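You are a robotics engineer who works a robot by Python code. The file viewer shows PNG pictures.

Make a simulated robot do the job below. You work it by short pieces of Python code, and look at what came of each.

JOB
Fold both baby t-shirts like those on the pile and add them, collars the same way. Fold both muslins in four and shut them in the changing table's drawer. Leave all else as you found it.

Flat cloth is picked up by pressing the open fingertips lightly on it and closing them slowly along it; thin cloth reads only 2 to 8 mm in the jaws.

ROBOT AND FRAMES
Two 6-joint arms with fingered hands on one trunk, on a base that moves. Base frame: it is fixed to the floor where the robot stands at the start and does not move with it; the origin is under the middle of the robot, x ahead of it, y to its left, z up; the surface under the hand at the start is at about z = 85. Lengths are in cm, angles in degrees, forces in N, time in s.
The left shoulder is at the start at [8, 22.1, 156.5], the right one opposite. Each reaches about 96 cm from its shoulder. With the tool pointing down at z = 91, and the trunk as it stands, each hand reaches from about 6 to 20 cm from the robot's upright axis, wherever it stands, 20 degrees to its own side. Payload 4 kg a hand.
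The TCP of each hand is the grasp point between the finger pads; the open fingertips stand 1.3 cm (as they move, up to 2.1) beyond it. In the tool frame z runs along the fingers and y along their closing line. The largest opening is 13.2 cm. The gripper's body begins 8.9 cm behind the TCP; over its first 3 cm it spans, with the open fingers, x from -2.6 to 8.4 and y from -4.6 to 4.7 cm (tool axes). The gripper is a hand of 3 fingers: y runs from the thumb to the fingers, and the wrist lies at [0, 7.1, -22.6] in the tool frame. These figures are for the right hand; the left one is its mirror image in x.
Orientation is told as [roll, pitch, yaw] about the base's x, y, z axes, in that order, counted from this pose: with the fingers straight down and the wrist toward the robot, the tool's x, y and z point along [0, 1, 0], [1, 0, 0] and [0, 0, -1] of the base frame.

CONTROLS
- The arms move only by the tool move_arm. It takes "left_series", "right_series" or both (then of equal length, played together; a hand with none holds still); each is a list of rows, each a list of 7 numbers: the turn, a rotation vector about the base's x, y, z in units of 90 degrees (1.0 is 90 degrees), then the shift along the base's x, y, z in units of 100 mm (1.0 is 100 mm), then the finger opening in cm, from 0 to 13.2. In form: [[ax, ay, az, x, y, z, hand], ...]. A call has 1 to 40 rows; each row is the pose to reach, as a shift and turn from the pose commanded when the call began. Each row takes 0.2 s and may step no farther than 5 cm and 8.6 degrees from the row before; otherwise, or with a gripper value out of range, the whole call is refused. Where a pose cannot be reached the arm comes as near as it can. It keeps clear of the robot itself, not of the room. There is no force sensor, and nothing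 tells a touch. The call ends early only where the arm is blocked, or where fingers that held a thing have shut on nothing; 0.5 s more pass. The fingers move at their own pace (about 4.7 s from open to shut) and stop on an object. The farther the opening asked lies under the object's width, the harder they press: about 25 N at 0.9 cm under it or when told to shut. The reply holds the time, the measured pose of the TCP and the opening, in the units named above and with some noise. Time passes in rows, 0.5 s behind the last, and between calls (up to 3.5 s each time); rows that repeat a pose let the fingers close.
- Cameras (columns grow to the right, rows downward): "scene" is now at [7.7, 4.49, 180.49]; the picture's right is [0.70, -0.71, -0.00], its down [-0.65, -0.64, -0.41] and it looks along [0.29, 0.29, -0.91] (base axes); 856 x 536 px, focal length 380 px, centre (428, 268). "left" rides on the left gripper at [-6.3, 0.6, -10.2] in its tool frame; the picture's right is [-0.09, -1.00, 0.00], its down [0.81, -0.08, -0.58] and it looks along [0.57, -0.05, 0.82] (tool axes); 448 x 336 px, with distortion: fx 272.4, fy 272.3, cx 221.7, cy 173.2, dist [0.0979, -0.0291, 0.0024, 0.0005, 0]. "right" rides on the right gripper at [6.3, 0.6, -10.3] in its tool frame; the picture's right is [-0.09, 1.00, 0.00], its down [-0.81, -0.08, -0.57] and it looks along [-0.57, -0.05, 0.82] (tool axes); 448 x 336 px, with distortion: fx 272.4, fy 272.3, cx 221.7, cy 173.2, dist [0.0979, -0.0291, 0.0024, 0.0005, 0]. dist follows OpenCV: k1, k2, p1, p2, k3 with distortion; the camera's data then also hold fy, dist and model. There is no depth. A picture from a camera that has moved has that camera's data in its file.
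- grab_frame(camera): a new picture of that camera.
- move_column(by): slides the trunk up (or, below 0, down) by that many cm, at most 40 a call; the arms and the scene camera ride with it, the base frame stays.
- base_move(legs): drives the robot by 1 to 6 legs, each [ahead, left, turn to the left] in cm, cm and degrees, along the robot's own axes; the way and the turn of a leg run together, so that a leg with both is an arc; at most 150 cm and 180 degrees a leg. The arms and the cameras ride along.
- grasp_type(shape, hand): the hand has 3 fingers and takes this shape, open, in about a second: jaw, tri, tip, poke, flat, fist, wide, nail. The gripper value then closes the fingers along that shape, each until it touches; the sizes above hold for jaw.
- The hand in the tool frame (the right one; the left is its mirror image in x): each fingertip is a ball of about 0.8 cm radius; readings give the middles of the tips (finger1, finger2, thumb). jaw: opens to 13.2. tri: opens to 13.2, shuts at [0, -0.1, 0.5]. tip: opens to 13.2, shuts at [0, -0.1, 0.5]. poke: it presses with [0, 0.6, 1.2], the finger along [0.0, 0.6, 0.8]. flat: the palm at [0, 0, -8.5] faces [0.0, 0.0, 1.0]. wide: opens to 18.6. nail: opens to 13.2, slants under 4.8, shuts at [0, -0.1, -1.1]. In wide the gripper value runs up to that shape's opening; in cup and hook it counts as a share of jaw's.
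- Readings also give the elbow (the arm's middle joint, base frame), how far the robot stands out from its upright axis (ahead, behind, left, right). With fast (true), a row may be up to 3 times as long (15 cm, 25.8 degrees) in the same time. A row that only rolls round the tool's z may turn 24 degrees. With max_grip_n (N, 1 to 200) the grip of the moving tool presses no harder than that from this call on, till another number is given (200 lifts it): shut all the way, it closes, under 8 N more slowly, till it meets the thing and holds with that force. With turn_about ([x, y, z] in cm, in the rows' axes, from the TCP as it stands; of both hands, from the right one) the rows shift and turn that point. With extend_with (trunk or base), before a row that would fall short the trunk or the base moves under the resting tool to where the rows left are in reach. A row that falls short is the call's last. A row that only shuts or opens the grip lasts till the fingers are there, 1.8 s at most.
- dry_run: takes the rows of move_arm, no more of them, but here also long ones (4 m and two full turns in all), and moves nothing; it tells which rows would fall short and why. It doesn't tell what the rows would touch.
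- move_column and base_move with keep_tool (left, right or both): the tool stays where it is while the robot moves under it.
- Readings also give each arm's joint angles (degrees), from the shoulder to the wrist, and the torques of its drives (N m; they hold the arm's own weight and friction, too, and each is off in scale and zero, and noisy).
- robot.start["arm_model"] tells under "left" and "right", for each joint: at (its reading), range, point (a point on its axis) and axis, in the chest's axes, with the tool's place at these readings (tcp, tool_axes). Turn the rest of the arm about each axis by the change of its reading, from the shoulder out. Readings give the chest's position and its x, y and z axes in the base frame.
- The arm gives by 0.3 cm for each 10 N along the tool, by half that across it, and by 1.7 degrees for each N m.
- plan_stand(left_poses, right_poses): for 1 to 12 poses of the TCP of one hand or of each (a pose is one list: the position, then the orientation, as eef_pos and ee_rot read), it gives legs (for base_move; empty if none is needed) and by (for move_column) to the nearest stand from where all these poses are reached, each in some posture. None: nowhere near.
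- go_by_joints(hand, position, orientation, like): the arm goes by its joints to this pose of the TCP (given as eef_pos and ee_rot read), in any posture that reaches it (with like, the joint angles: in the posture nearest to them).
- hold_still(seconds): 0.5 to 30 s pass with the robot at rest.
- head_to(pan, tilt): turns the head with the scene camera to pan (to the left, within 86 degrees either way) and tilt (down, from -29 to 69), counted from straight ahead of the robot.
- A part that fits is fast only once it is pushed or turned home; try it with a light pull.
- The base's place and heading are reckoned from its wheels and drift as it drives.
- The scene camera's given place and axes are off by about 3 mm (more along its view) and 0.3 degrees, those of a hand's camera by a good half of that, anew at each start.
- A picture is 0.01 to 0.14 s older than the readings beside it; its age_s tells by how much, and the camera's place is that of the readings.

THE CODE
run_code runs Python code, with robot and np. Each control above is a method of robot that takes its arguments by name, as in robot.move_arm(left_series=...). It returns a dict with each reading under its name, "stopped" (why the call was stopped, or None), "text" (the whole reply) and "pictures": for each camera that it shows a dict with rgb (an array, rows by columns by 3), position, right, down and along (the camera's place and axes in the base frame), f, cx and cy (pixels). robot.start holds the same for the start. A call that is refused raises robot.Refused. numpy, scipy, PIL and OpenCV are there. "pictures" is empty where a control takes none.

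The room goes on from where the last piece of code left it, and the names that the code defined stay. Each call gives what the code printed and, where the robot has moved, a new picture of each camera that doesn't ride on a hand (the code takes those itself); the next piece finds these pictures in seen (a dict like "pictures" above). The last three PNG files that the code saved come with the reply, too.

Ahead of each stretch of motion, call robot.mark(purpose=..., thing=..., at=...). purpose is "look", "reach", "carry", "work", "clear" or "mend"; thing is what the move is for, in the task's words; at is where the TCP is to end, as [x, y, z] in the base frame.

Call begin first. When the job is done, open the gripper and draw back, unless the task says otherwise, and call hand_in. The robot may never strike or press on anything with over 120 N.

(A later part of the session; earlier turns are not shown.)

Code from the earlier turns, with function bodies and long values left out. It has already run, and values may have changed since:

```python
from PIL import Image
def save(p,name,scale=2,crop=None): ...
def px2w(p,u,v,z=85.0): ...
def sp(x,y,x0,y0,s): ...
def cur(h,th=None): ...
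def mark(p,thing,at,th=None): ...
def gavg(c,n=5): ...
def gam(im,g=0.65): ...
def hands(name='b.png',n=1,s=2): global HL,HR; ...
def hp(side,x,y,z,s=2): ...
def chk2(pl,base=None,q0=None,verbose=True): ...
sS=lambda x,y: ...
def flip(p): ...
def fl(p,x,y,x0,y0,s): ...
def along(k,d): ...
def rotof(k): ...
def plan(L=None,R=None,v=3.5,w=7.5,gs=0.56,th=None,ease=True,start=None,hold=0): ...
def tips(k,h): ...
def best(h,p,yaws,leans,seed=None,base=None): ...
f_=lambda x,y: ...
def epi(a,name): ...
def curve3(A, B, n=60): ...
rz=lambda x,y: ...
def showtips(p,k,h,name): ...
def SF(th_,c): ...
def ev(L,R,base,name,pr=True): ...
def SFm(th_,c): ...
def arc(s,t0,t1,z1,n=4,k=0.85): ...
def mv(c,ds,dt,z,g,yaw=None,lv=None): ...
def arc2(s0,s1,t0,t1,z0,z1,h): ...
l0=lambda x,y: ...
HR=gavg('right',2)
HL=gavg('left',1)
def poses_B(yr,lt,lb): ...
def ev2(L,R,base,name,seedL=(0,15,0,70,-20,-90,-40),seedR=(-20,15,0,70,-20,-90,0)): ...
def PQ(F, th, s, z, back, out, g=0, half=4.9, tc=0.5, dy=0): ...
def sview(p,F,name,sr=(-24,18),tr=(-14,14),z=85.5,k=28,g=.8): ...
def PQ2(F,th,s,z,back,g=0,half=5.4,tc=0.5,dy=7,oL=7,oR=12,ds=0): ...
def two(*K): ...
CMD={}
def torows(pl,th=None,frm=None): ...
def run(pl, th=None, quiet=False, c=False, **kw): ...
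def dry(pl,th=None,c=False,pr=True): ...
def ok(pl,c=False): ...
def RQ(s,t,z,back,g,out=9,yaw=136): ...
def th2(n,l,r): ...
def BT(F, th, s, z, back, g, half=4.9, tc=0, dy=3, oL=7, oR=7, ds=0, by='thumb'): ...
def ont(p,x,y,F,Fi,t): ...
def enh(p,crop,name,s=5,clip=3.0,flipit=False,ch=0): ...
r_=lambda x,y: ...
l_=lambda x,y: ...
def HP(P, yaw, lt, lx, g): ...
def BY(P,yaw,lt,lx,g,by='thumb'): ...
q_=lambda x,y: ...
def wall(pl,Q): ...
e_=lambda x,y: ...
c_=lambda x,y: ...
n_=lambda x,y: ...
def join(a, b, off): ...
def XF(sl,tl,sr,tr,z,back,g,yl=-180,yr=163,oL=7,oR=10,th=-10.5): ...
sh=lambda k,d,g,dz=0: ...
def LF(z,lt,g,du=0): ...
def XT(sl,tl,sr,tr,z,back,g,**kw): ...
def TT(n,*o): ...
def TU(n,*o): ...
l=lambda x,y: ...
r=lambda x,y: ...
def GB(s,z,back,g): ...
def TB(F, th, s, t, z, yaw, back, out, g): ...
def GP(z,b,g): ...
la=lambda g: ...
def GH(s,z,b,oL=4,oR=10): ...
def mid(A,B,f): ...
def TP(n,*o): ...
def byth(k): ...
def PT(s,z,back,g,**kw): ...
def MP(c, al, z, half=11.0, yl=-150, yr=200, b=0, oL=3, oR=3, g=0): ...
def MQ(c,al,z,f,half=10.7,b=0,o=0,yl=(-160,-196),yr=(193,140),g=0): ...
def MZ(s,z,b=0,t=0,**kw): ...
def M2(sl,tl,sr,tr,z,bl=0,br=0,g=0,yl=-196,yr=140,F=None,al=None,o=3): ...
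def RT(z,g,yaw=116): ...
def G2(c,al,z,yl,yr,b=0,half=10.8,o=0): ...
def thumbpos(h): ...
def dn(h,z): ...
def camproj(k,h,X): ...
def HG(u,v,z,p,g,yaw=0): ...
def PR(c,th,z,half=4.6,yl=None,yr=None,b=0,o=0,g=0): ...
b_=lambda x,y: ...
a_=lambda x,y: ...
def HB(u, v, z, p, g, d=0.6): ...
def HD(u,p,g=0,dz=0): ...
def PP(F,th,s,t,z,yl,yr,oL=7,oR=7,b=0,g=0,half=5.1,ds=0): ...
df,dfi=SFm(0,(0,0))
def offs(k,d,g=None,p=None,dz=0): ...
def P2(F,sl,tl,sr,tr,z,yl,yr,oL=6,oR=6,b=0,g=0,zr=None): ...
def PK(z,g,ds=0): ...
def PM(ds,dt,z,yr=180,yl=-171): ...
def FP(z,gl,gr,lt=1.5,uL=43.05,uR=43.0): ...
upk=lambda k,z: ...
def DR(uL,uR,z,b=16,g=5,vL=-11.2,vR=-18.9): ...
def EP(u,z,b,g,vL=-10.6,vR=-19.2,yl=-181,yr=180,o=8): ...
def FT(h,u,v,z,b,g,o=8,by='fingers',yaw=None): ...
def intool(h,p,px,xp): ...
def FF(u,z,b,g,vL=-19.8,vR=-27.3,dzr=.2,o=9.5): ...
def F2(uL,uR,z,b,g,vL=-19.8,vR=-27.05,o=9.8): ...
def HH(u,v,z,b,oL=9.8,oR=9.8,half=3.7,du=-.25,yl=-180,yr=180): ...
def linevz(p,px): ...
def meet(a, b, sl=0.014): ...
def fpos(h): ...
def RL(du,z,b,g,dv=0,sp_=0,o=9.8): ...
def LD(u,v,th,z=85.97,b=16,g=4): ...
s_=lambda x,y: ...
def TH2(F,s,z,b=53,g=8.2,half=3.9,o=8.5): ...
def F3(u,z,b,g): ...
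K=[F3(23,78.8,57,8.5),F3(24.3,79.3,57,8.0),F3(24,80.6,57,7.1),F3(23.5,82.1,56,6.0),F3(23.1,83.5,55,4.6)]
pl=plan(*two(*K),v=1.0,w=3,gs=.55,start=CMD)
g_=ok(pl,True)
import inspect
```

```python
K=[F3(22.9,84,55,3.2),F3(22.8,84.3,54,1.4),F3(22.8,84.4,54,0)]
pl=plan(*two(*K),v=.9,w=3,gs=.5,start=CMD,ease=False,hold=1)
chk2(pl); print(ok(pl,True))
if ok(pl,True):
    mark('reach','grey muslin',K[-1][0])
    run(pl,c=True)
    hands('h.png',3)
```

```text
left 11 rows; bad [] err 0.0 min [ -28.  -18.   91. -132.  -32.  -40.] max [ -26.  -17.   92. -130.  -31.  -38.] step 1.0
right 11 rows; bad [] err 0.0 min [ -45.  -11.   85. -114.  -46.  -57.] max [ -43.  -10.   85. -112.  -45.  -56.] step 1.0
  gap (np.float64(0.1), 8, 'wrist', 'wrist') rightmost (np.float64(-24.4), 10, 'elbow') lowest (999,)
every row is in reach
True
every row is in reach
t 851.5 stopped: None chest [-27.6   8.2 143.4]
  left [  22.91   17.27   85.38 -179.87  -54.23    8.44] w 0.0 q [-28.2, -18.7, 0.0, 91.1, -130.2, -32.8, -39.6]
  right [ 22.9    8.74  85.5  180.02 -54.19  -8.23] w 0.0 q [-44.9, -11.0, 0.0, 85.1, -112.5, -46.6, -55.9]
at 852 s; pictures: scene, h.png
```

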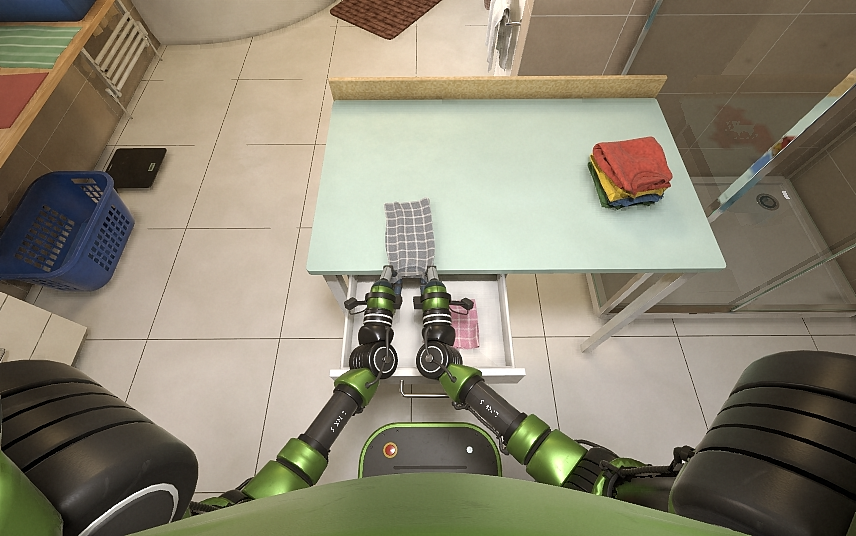

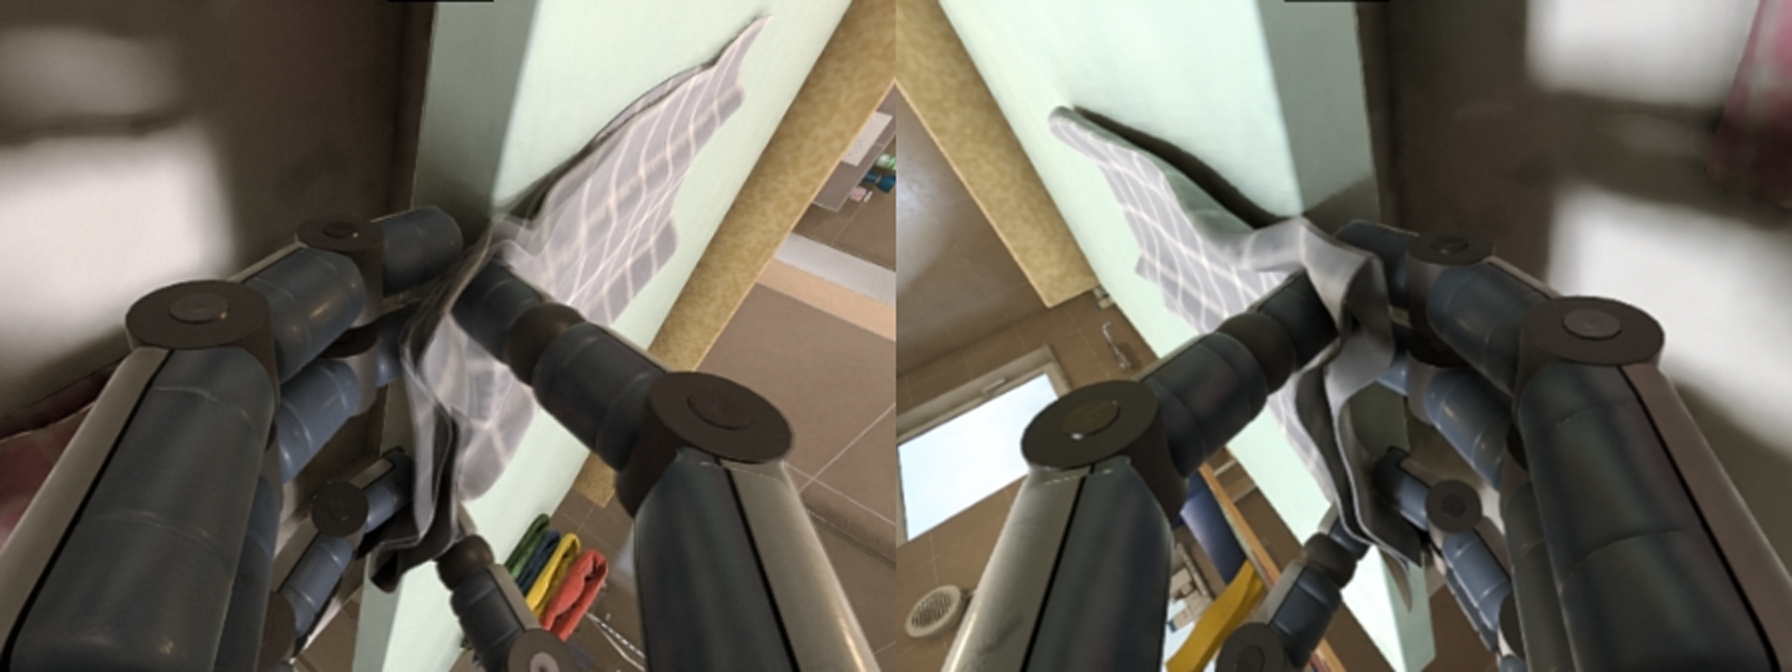

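```python
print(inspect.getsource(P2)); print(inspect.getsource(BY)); print(df)
def H3(u,v,z,b,oL=8.3,oR=8.3,half=4.25,yl=-180,yr=180): return HH(u,v,z,b,oL,oR,half,0,yl,yr)
print(H3(22.9,13,85.4,54))
print(CMD)
K=[H3(23.3,13,89,50),H3(24,13,95,42),H3(25,13.5,102,30),H3(23.5,14.5,108,20),H3(19.5,16,109.5,18),H3(17,17,107,18),H3(14,18,103,18),H3(8.5,18.3,100,19)]
pl=plan(*two(*K),v=2.5,w=5,start=CMD)
Q=chk2(pl)
print(dry(pl,c=True)['text'])
K2=[H3(7.7,18.3,98.3,19),H3(8.5,18.3,96.7,19),H3(12,18.3,93,20),H3(16.5,18.3,88.8,21),H3(20.6,18.3,85,22),H3(17.3,18.3,83.7,22),H3(14.1,18.3,80.9,21),H3(12.5,18.3,78.2,20),H3(12.2,18.3,77.2,20)]
pl2=plan(*two(*K2),v=1.6,w=5,start={h:pl[h][-1] for h in pl})
Q2=chk2(pl2,q0={h:Q[h][-1] for h in Q})
```

```text
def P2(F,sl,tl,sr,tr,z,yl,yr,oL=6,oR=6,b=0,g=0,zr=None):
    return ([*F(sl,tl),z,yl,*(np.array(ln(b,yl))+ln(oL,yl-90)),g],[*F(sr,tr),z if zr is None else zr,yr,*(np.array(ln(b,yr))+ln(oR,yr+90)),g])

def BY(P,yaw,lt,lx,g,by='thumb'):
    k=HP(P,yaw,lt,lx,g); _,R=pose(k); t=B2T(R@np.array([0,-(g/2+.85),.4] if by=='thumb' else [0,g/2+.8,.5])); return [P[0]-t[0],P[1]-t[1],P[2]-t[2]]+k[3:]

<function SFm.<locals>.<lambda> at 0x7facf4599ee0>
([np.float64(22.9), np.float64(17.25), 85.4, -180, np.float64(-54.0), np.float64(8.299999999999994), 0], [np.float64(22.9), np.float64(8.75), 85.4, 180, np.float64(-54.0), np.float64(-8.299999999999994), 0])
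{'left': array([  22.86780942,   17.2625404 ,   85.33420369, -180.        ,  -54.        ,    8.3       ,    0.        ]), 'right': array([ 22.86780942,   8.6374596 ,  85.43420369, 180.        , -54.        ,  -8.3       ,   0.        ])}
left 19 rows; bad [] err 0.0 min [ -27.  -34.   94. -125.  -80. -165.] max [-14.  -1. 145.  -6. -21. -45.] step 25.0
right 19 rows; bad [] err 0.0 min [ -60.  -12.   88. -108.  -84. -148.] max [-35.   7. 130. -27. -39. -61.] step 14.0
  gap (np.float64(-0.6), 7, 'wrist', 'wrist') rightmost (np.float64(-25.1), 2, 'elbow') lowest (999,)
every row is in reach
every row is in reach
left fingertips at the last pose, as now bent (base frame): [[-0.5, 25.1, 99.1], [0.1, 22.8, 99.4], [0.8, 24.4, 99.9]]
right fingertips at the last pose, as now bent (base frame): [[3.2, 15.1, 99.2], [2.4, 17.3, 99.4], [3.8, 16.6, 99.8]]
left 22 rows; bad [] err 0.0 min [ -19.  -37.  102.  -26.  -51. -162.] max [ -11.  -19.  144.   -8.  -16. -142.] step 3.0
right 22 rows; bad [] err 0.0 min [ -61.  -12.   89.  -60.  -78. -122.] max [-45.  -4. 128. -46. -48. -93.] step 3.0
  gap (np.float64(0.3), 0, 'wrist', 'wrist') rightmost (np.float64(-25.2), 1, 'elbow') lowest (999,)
at 856 s; pictures: scene
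```

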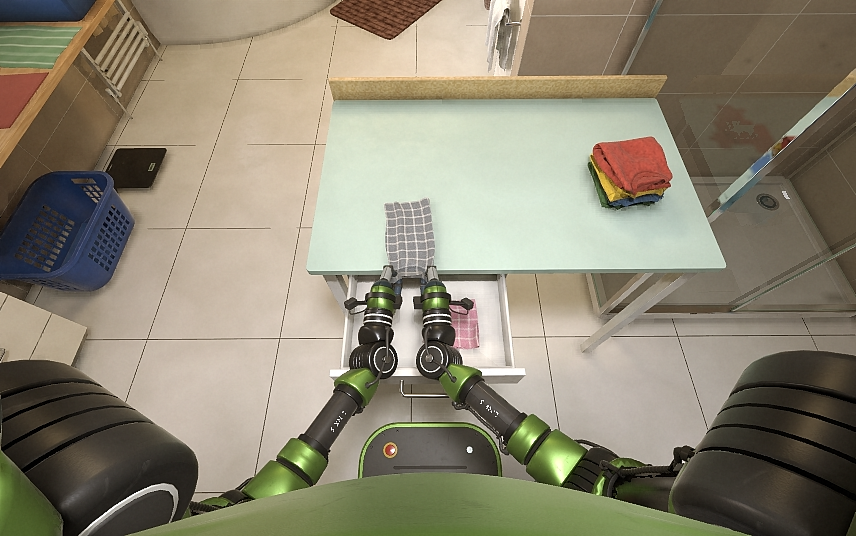

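```python
K=[H3(23.3,13,89,50),H3(24,13,95,42),H3(25,13.5,102,30),H3(23.5,14.5,108,20),H3(19.8,16,109.3,17),H3(17,17,107,16),H3(14,18,103,17),H3(9.0,18.3,100,18)]
pl=plan(*two(*K),v=2.3,w=4.5,start=CMD)
Q=chk2(pl)
if ok(pl,True):
    mark('carry','grey muslin',K[-1][0])
    run(pl,c=True)
    hands('h.png',2)
```

```text
left 20 rows; bad [] err 0.0 min [ -27.  -33.   94. -126.  -81. -165.] max [-13.  -1. 145.  -6. -21. -44.] step 24.0
right 20 rows; bad [] err 0.0 min [ -58.  -12.   88. -109.  -85. -148.] max [-35.   7. 130. -27. -39. -60.] step 13.0
  gap (np.float64(-0.6), 7, 'wrist', 'wrist') rightmost (np.float64(-25.1), 2, 'elbow') lowest (999,)
every row is in reach
t 860.3 stopped: None chest [-27.6   8.2 143.4]
  left [   9.04   22.61  100.06 -180.06  -17.96    8.34] w 0.0 q [-17.5, -32.8, 0.0, 144.9, -11.1, -54.6, -158.4]
  right [  9.02  14.2  100.12 180.06 -17.86  -8.44] w 0.0 q [-58.7, -9.9, 0.0, 129.2, -43.7, -78.8, -125.2]
at 861 s; pictures: scene, h.png
```

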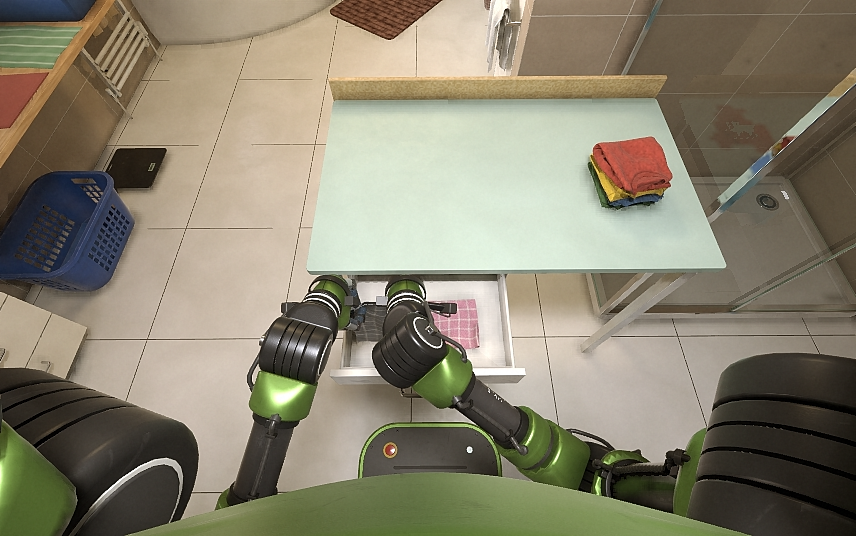

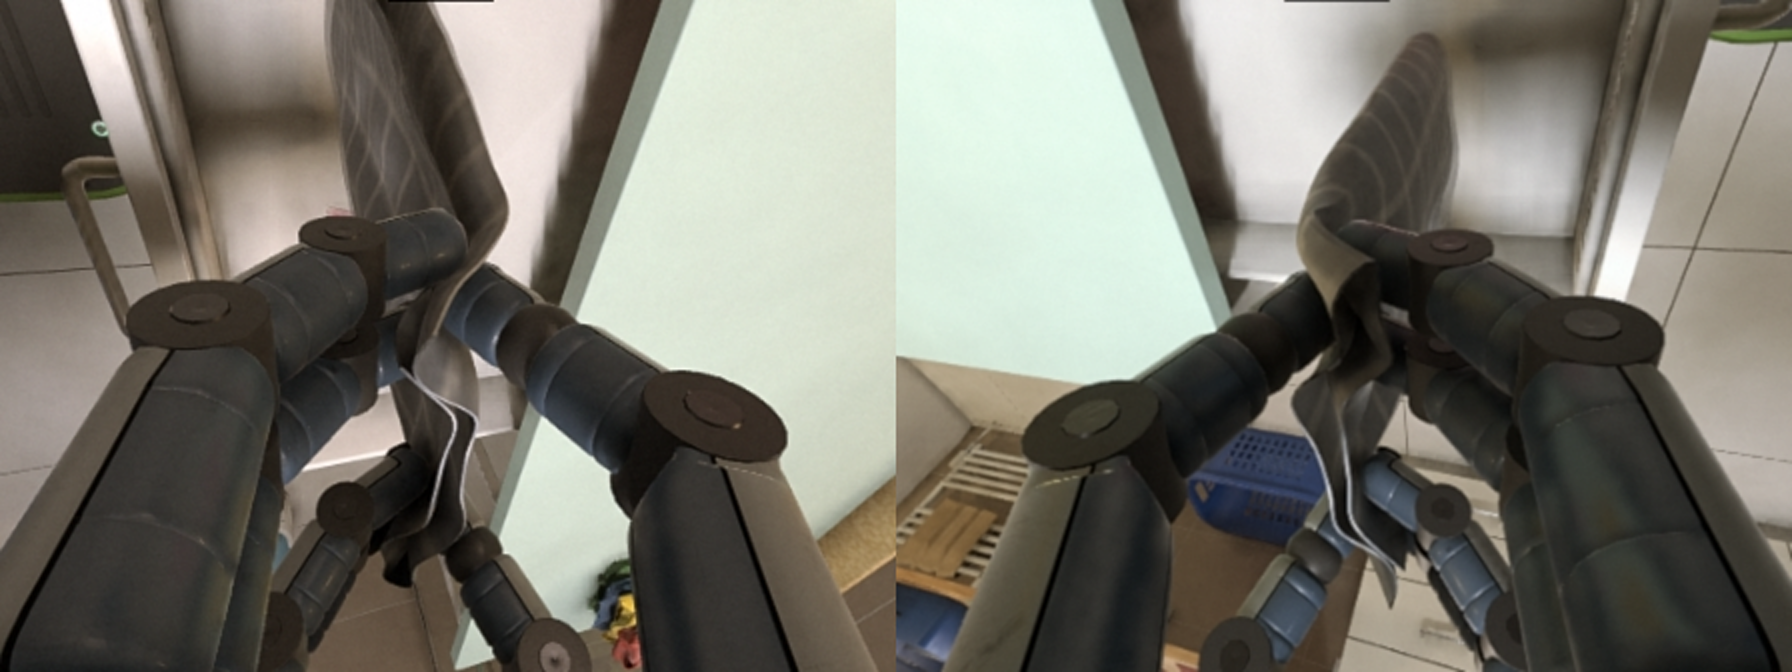

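```python
S=gavg('scene',6)
save(S['rgb'][260:400,300:540],'s.png',6)
for z in (76,77,78,79): print(z,hp('r',1430-896,35,z))
```

```text
76 [90.7 13.4 76. ]
77 [88.1 13.2 77. ]
78 [85.5 13.  78. ]
79 [82.9 12.8 79. ]
at 865 s; pictures: s.png
```

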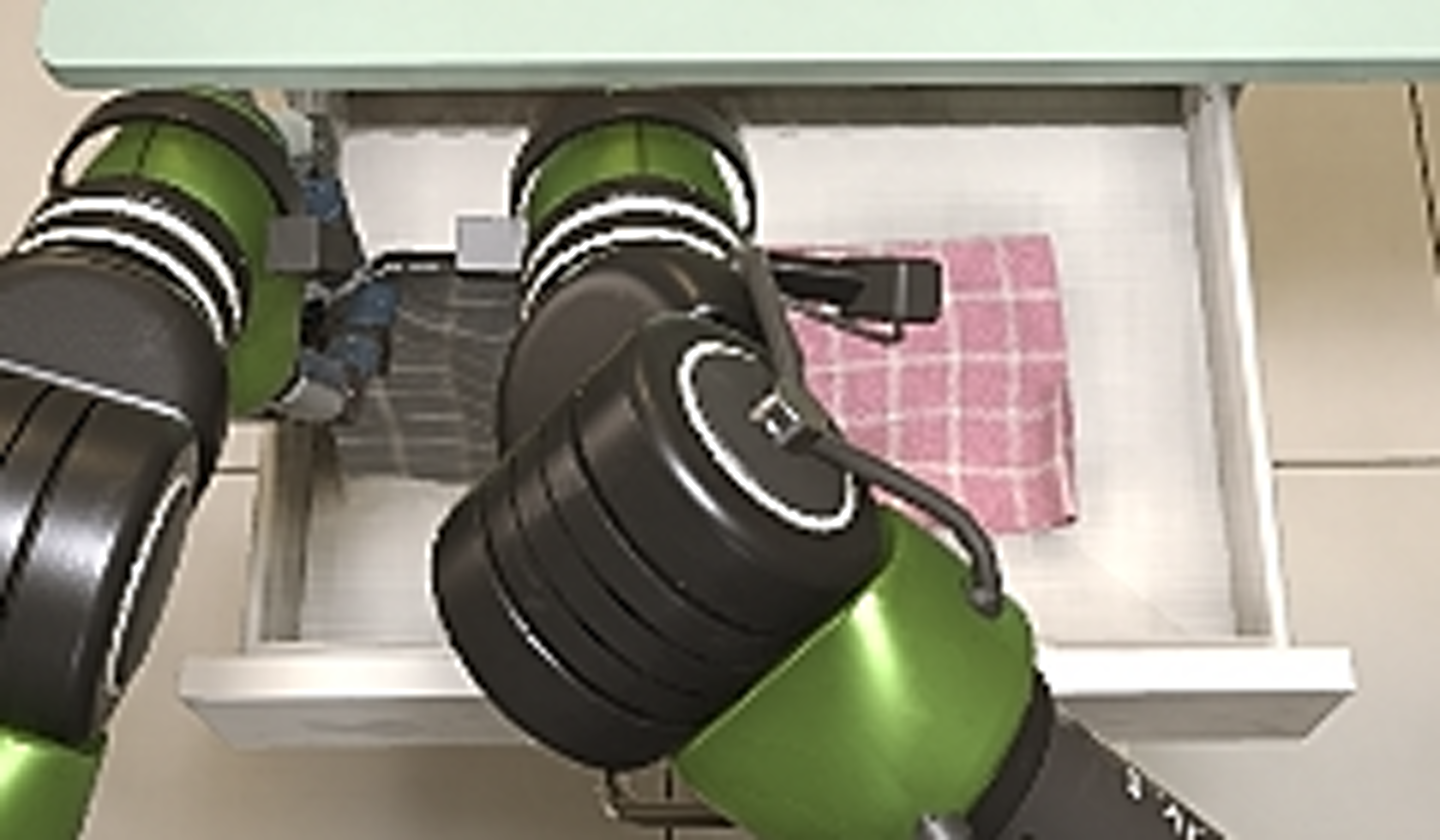

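```python
for z in (76,77,78,79):
    print(z,'R corner',hp('r',1430,35,z),'scene L corner',px2w(S,*sp(340,495,300,260,6),z).round(1),'mid',px2w(S,*sp(470,485,300,260,6),z).round(1))
print('left wall bottom',px2w(S,*sp(320,400,300,260,6),74.4).round(1))
```

```text
76 R corner [11.5 15.3 76. ] scene L corner [ 9.5 26.2 76. ] mid [10.  20.9 76. ]
77 R corner [11.3 15.1 77. ] scene L corner [ 9.2 26.  77. ] mid [ 9.7 20.8 77. ]
78 R corner [11.1 14.8 78. ] scene L corner [ 8.9 25.9 78. ] mid [ 9.4 20.6 78. ]
79 R corner [10.9 14.5 79. ] scene L corner [ 8.6 25.7 79. ] mid [ 9.1 20.5 79. ]
left wall bottom [14.2 27.8 74.4]
at 865 s; pictures: none, as the robot has not moved
```

```python
K2=[H3(7.8,17.0,98.3,18),H3(8.5,16.8,96.7,18),H3(12,16.9,93,19),H3(16.5,17.2,88.8,21),H3(20.6,17.4,85,22)]
pl=plan(*two(*K2),v=1.6,w=4,start=CMD)
Q=chk2(pl)
if ok(pl,True):
    mark('work','grey muslin',K2[-1][0])
    run(pl,c=True)
    hands('h.png',3)
    S=gavg('scene',6)
    save(S['rgb'][260:400,300:540],'s.png',6)
```

```text
left 15 rows; bad [] err 0.0 min [ -23.  -35.  108.  -18.  -54. -158.] max [ -13.  -18.  144.  -11.  -29. -150.] step 5.0
right 15 rows; bad [] err 0.0 min [ -59.  -14.   96.  -48.  -78. -125.] max [ -43.   -5.  129.  -44.  -47. -114.] step 3.0
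  gap (np.float64(0.3), 0, 'wrist', 'wrist') rightmost (np.float64(-26.1), 2, 'elbow') lowest (999,)
every row is in reach
t 872.2 stopped: None chest [-27.5   8.2 143.4]
  left [  20.6    21.73   85.05 -180.2   -21.65    8.55] w 0.0 q [-12.7, -18.2, 0.0, 109.0, -10.7, -29.1, -158.5]
  right [ 20.61  13.31  85.11 180.06 -21.87  -8.2 ] w 0.0 q [-43.4, -5.0, 0.0, 97.3, -48.1, -47.3, -113.9]
at 874 s; pictures: scene, h.png, s.png
```

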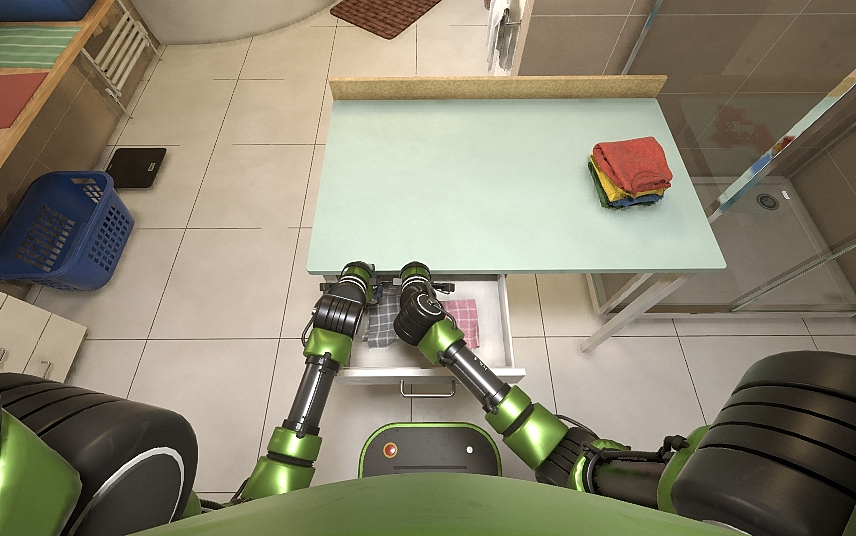

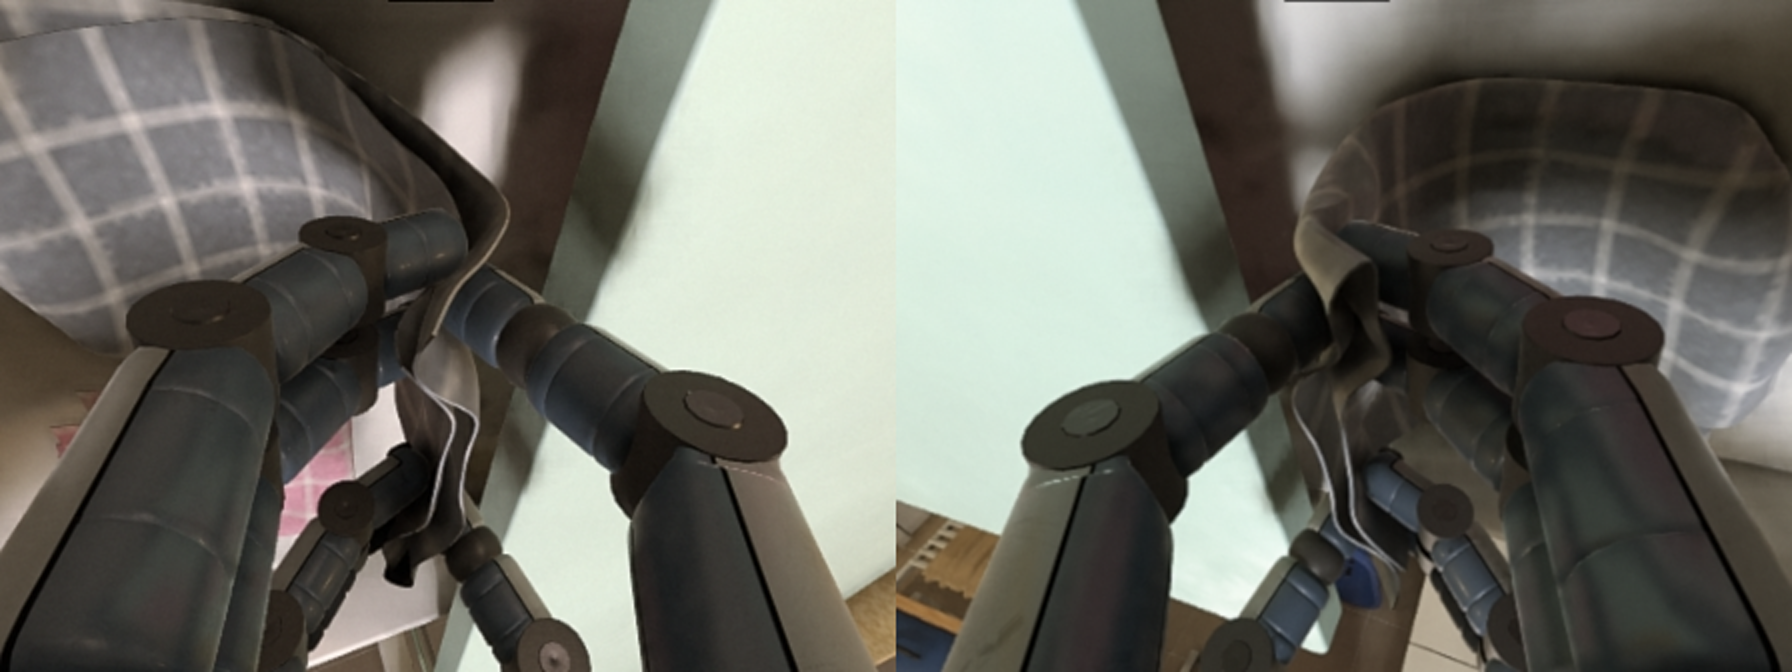

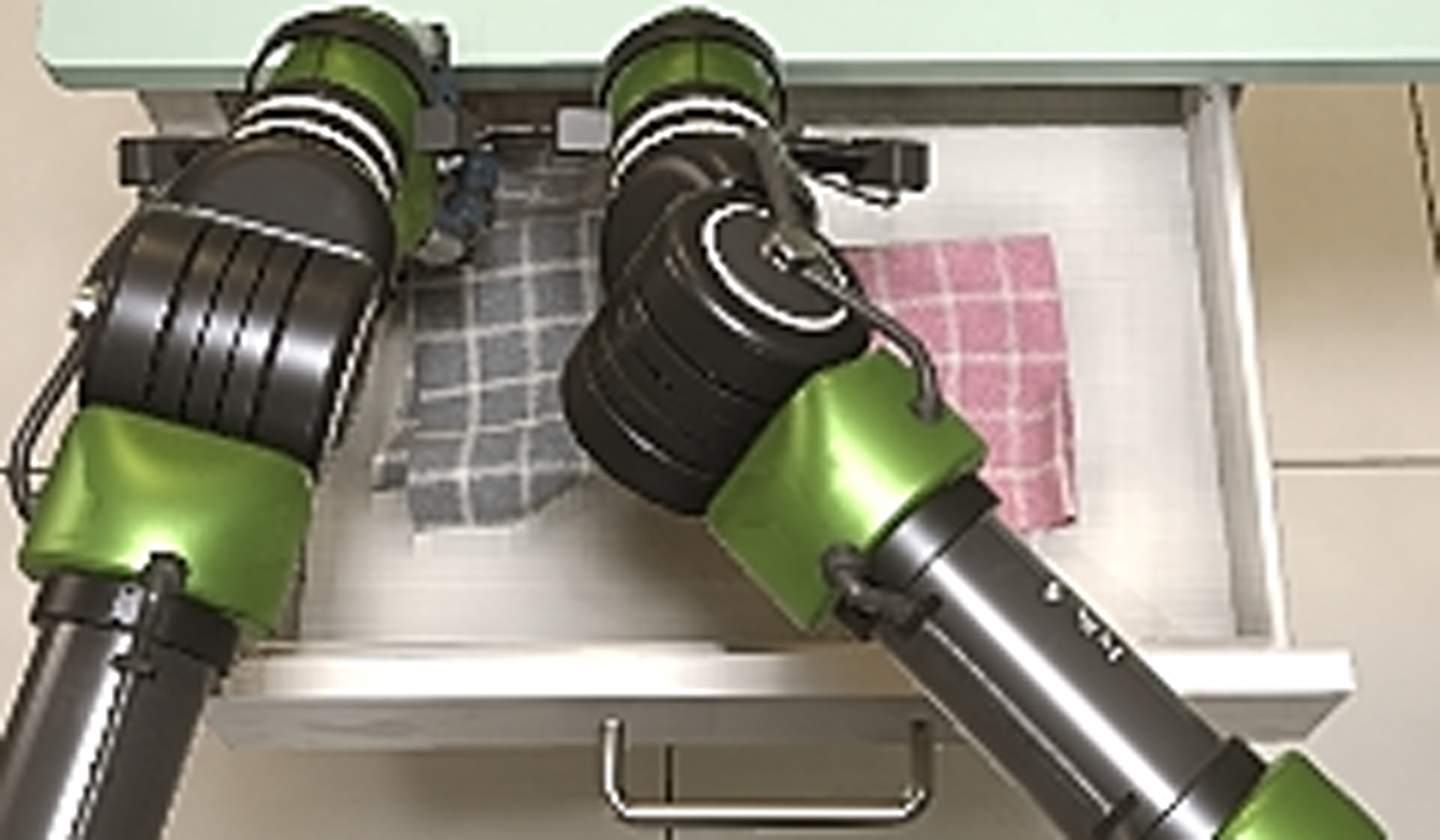

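```python
ims=[sview(p,df,None,(3,25),(9,29),75.0,28,.7) for p in (S,HL,HR)]
Image.fromarray(np.hstack(ims)).save('o.png')
```

```text
at 874 s; pictures: o.png
```

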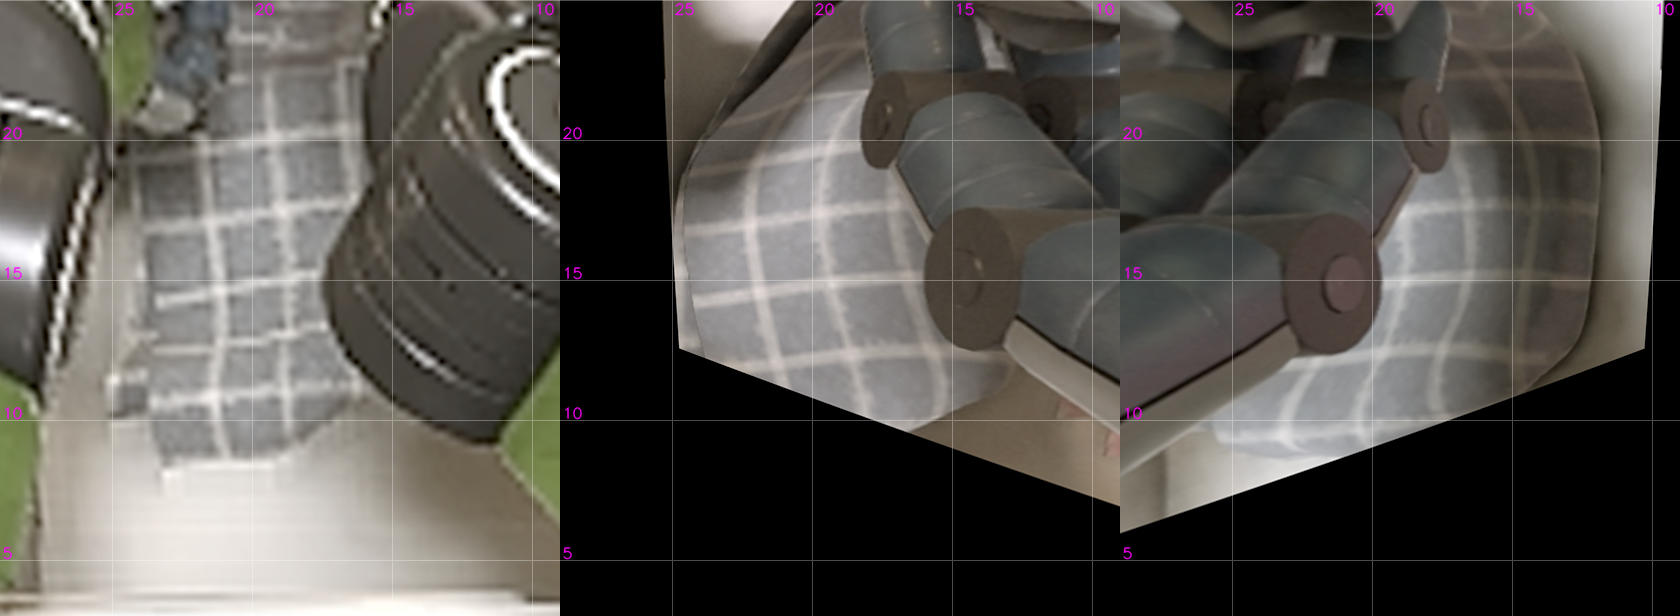

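```python
K=[H3(17.5,17.2,89.5,20),H3(12.5,17,96.5,16),H3(9,16.9,100.5,13),H3(7.2,16.8,101,12)]
pl=plan(*two(*K),v=2.2,w=4,start=CMD)
Q=chk2(pl)
if ok(pl,True):
    mark('mend','grey muslin',K[-1][0])
    run(pl,c=True)
    hands('h.png',3)
    S=gavg('scene',6)
    save(S['rgb'][260:400,300:540],'s.png',6)
```

```text
left 12 rows; bad [11] err 0.1 min [ -21.  -30.  110.  -12.  -66. -159.] max [ -13.  -19.  147.  -10.  -30. -157.] step 4.0
right 12 rows; bad [] err 0.0 min [ -56.  -10.   99.  -47.  -85. -131.] max [ -44.   -5.  133.  -37.  -48. -115.] step 4.0
  gap (np.float64(0.2), 9, 'wrist', 'wrist') rightmost (np.float64(-23.9), 11, 'elbow') lowest (999,)
left hand would fall short: row 12 (row 12: joint 3 at its end (1 is at the shoulder); short by 0.6 cm and 0.0 degrees; the last pose is in reach with the trunk moved by 5.0 cm; with extend_with the robot looks for a place from which the rows are in reach)
at 878 s; pictures: scene
```

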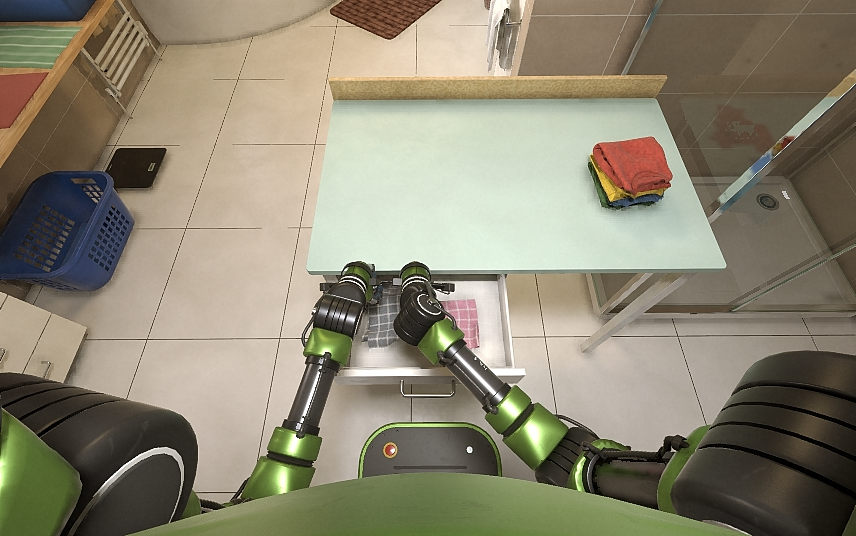

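```python
K=[H3(18,17.2,89.5,20),H3(14,17,96,16),H3(11,16.9,100.3,11),H3(7.6,16.8,100.7,8)]
pl=plan(*two(*K),v=2.2,w=4,start=CMD)
Q=chk2(pl)
if ok(pl,True):
    mark('mend','grey muslin',K[-1][0])
    run(pl,c=True)
    hands('h.png',3)
    S=gavg('scene',6)
    save(S['rgb'][260:400,300:540],'s.png',6)
```

```text
left 12 rows; bad [] err 0.0 min [ -19.  -26.  111.  -11.  -72. -161.] max [ -13.  -19.  146.   -8.  -31. -158.] step 6.0
right 12 rows; bad [] err 0.0 min [ -53.   -8.   99.  -47.  -87. -134.] max [ -44.   -5.  132.  -32.  -48. -115.] step 5.0
  gap (np.float64(0.1), 8, 'wrist', 'wrist') rightmost (np.float64(-23.2), 5, 'elbow') lowest (999,)
every row is in reach
t 884.6 stopped: None chest [-27.6   8.2 143.4]
  left [   7.61   21.08  100.76 -179.8    -8.06    8.52] w 0.0 q [-19.8, -26.3, 0.0, 146.3, -9.0, -72.1, -158.3]
  right [  7.6   12.68 100.82 180.13  -8.31  -8.56] w 0.0 q [-53.6, -8.4, 0.0, 132.8, -32.9, -86.5, -132.2]
at 887 s; pictures: scene, h.png, s.png
```

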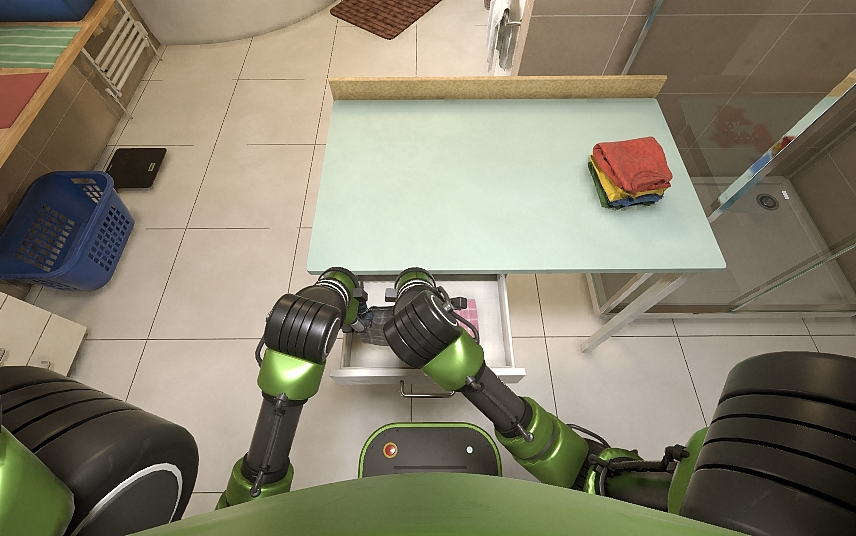

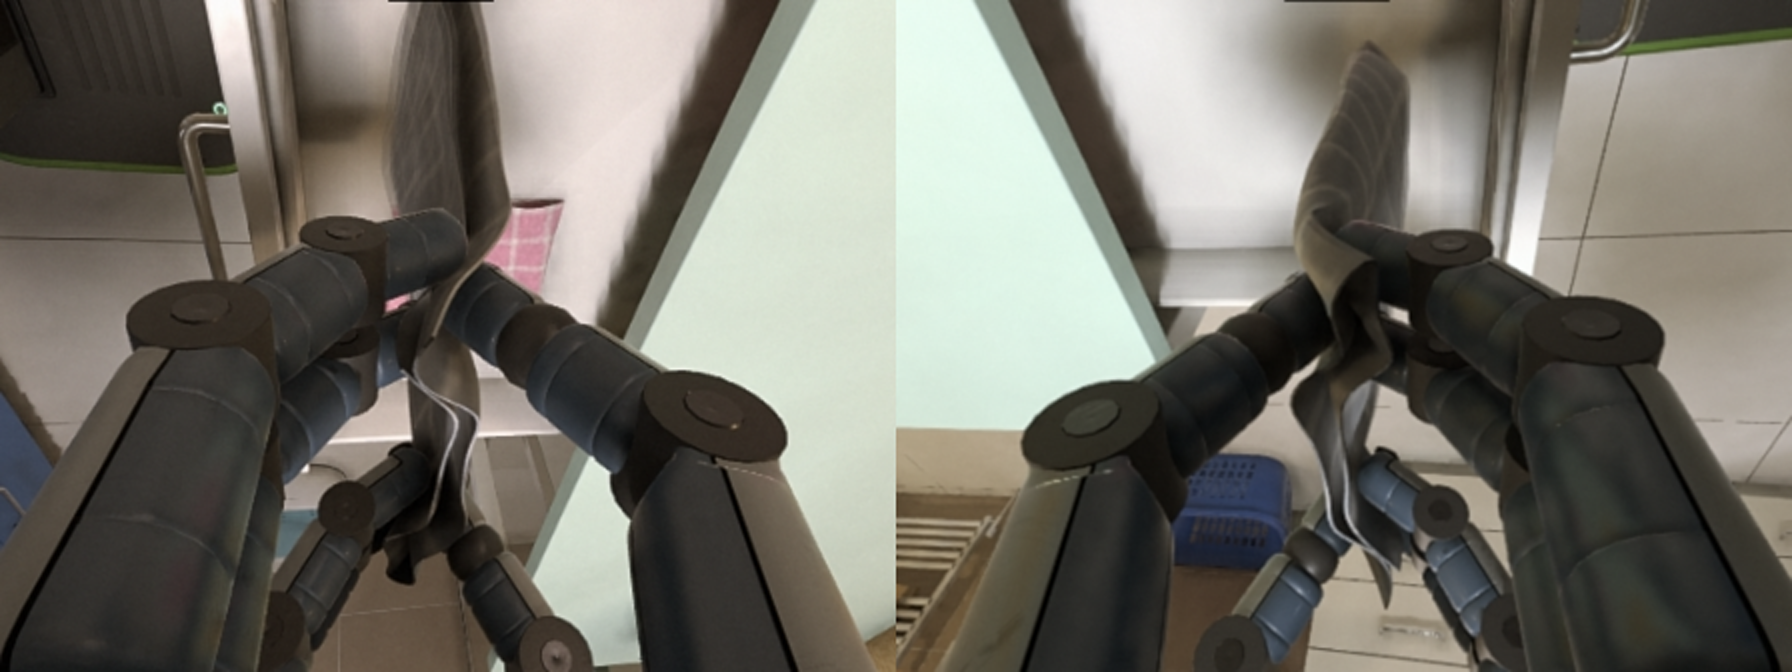

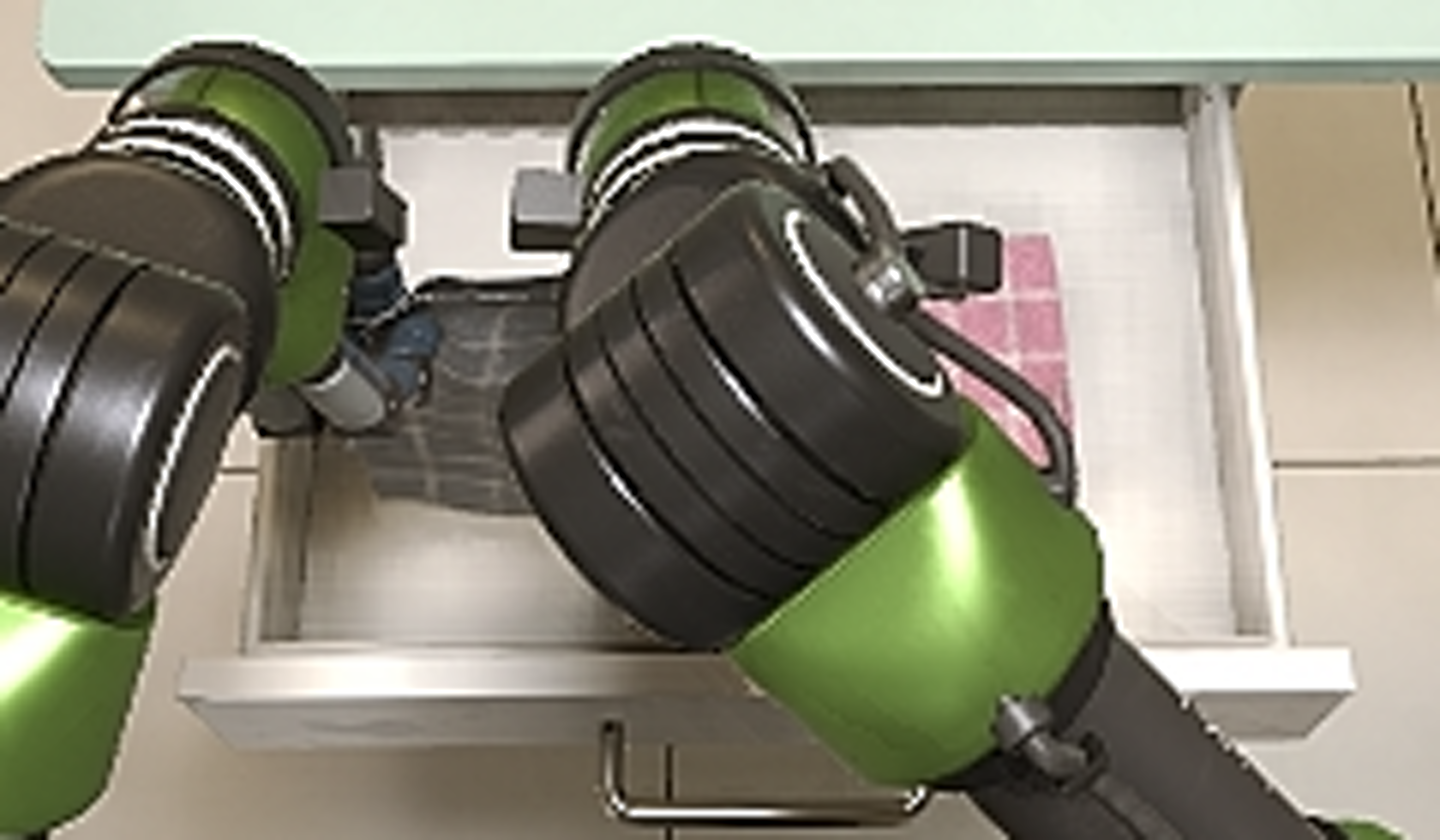

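```python
for z in (75.5,76.5,77.5):
    print(z,'R corner',hp('r',1368,42,z),'R bulge',hp('r',1405,80,z),'scene L corner',px2w(S,*sp(378,497,300,260,6),z).round(1),'mid',px2w(S,*sp(490,515,300,260,6),z).round(1))
save(gam(HR['rgb'][0:140,170:310],.7),'r.png',6)
```

```text
75.5 R corner [ 9.5 14.2 75.5] R bulge [ 7.4 16.3 75.5] scene L corner [ 9.6 24.7 75.5] mid [ 8.9 20.1 75.5]
76.5 R corner [ 9.4 13.9 76.5] R bulge [ 7.4 16.  76.5] scene L corner [ 9.3 24.6 76.5] mid [ 8.6 19.9 76.5]
77.5 R corner [ 9.3 13.6 77.5] R bulge [ 7.3 15.6 77.5] scene L corner [ 9.  24.4 77.5] mid [ 8.3 19.8 77.5]
at 887 s; pictures: r.png
```

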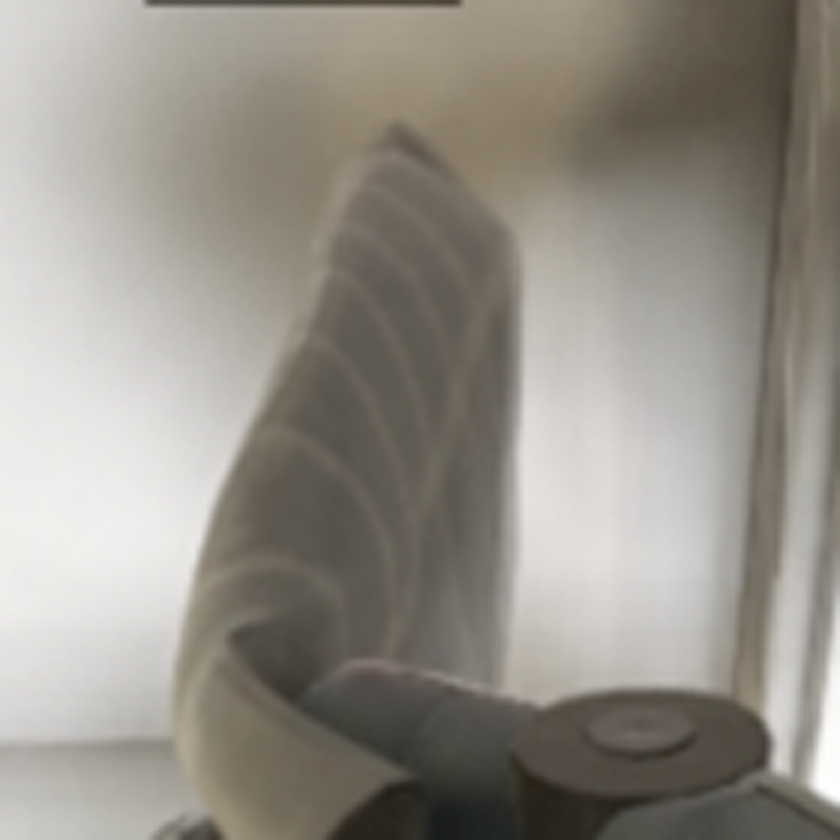

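```python
K2=[H3(6.6,16.8,99.7,5),H3(7.0,16.8,98.9,6),H3(9,16.9,98.3,9),H3(11.8,17,97.2,13),H3(14.6,17.1,95.2,16),H3(17.8,17.3,91.6,19),H3(20.3,17.5,88,21),H3(21.2,17.6,86,22)]
pl=plan(*two(*K2),v=1.4,w=3,start=CMD)
Q=chk2(pl)
if ok(pl,True):
    mark('work','grey muslin',K2[-1][0])
    run(pl,c=True)
    hands('h.png',3)
    S=gavg('scene',6)
    save(S['rgb'][260:400,300:540],'s.png',6)
    ims=[sview(p,df,None,(3,25),(9,29),75.0,28,.7) for p in (S,HL,HR)]
    Image.fromarray(np.hstack(ims)).save('o.png')
```

```text
left 18 rows; bad [] err 0.0 min [ -19.  -27.  109.  -10.  -74. -161.] max [ -12.  -17.  146.   -7.  -30. -159.] step 4.0
right 18 rows; bad [] err 0.0 min [ -53.   -9.   97.  -47.  -88. -133.] max [ -43.   -4.  132.  -30.  -48. -116.] step 3.0
  gap (np.float64(0.1), 7, 'wrist', 'wrist') rightmost (np.float64(-23.5), 2, 'elbow') lowest (999,)
every row is in reach
t 894.6 stopped: None chest [-27.6   8.2 143.4]
  left [  21.22   21.87   86.05 -180.05  -21.97    8.1 ] w 0.0 q [-12.5, -17.5, 0.0, 110.0, -10.8, -30.6, -158.9]
  right [ 21.2   13.47  86.12 180.14 -21.86  -8.14] w 0.0 q [-43.0, -4.3, 0.0, 98.2, -46.7, -48.1, -116.0]
at 895 s; pictures: scene, h.png, s.png, o.png
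```

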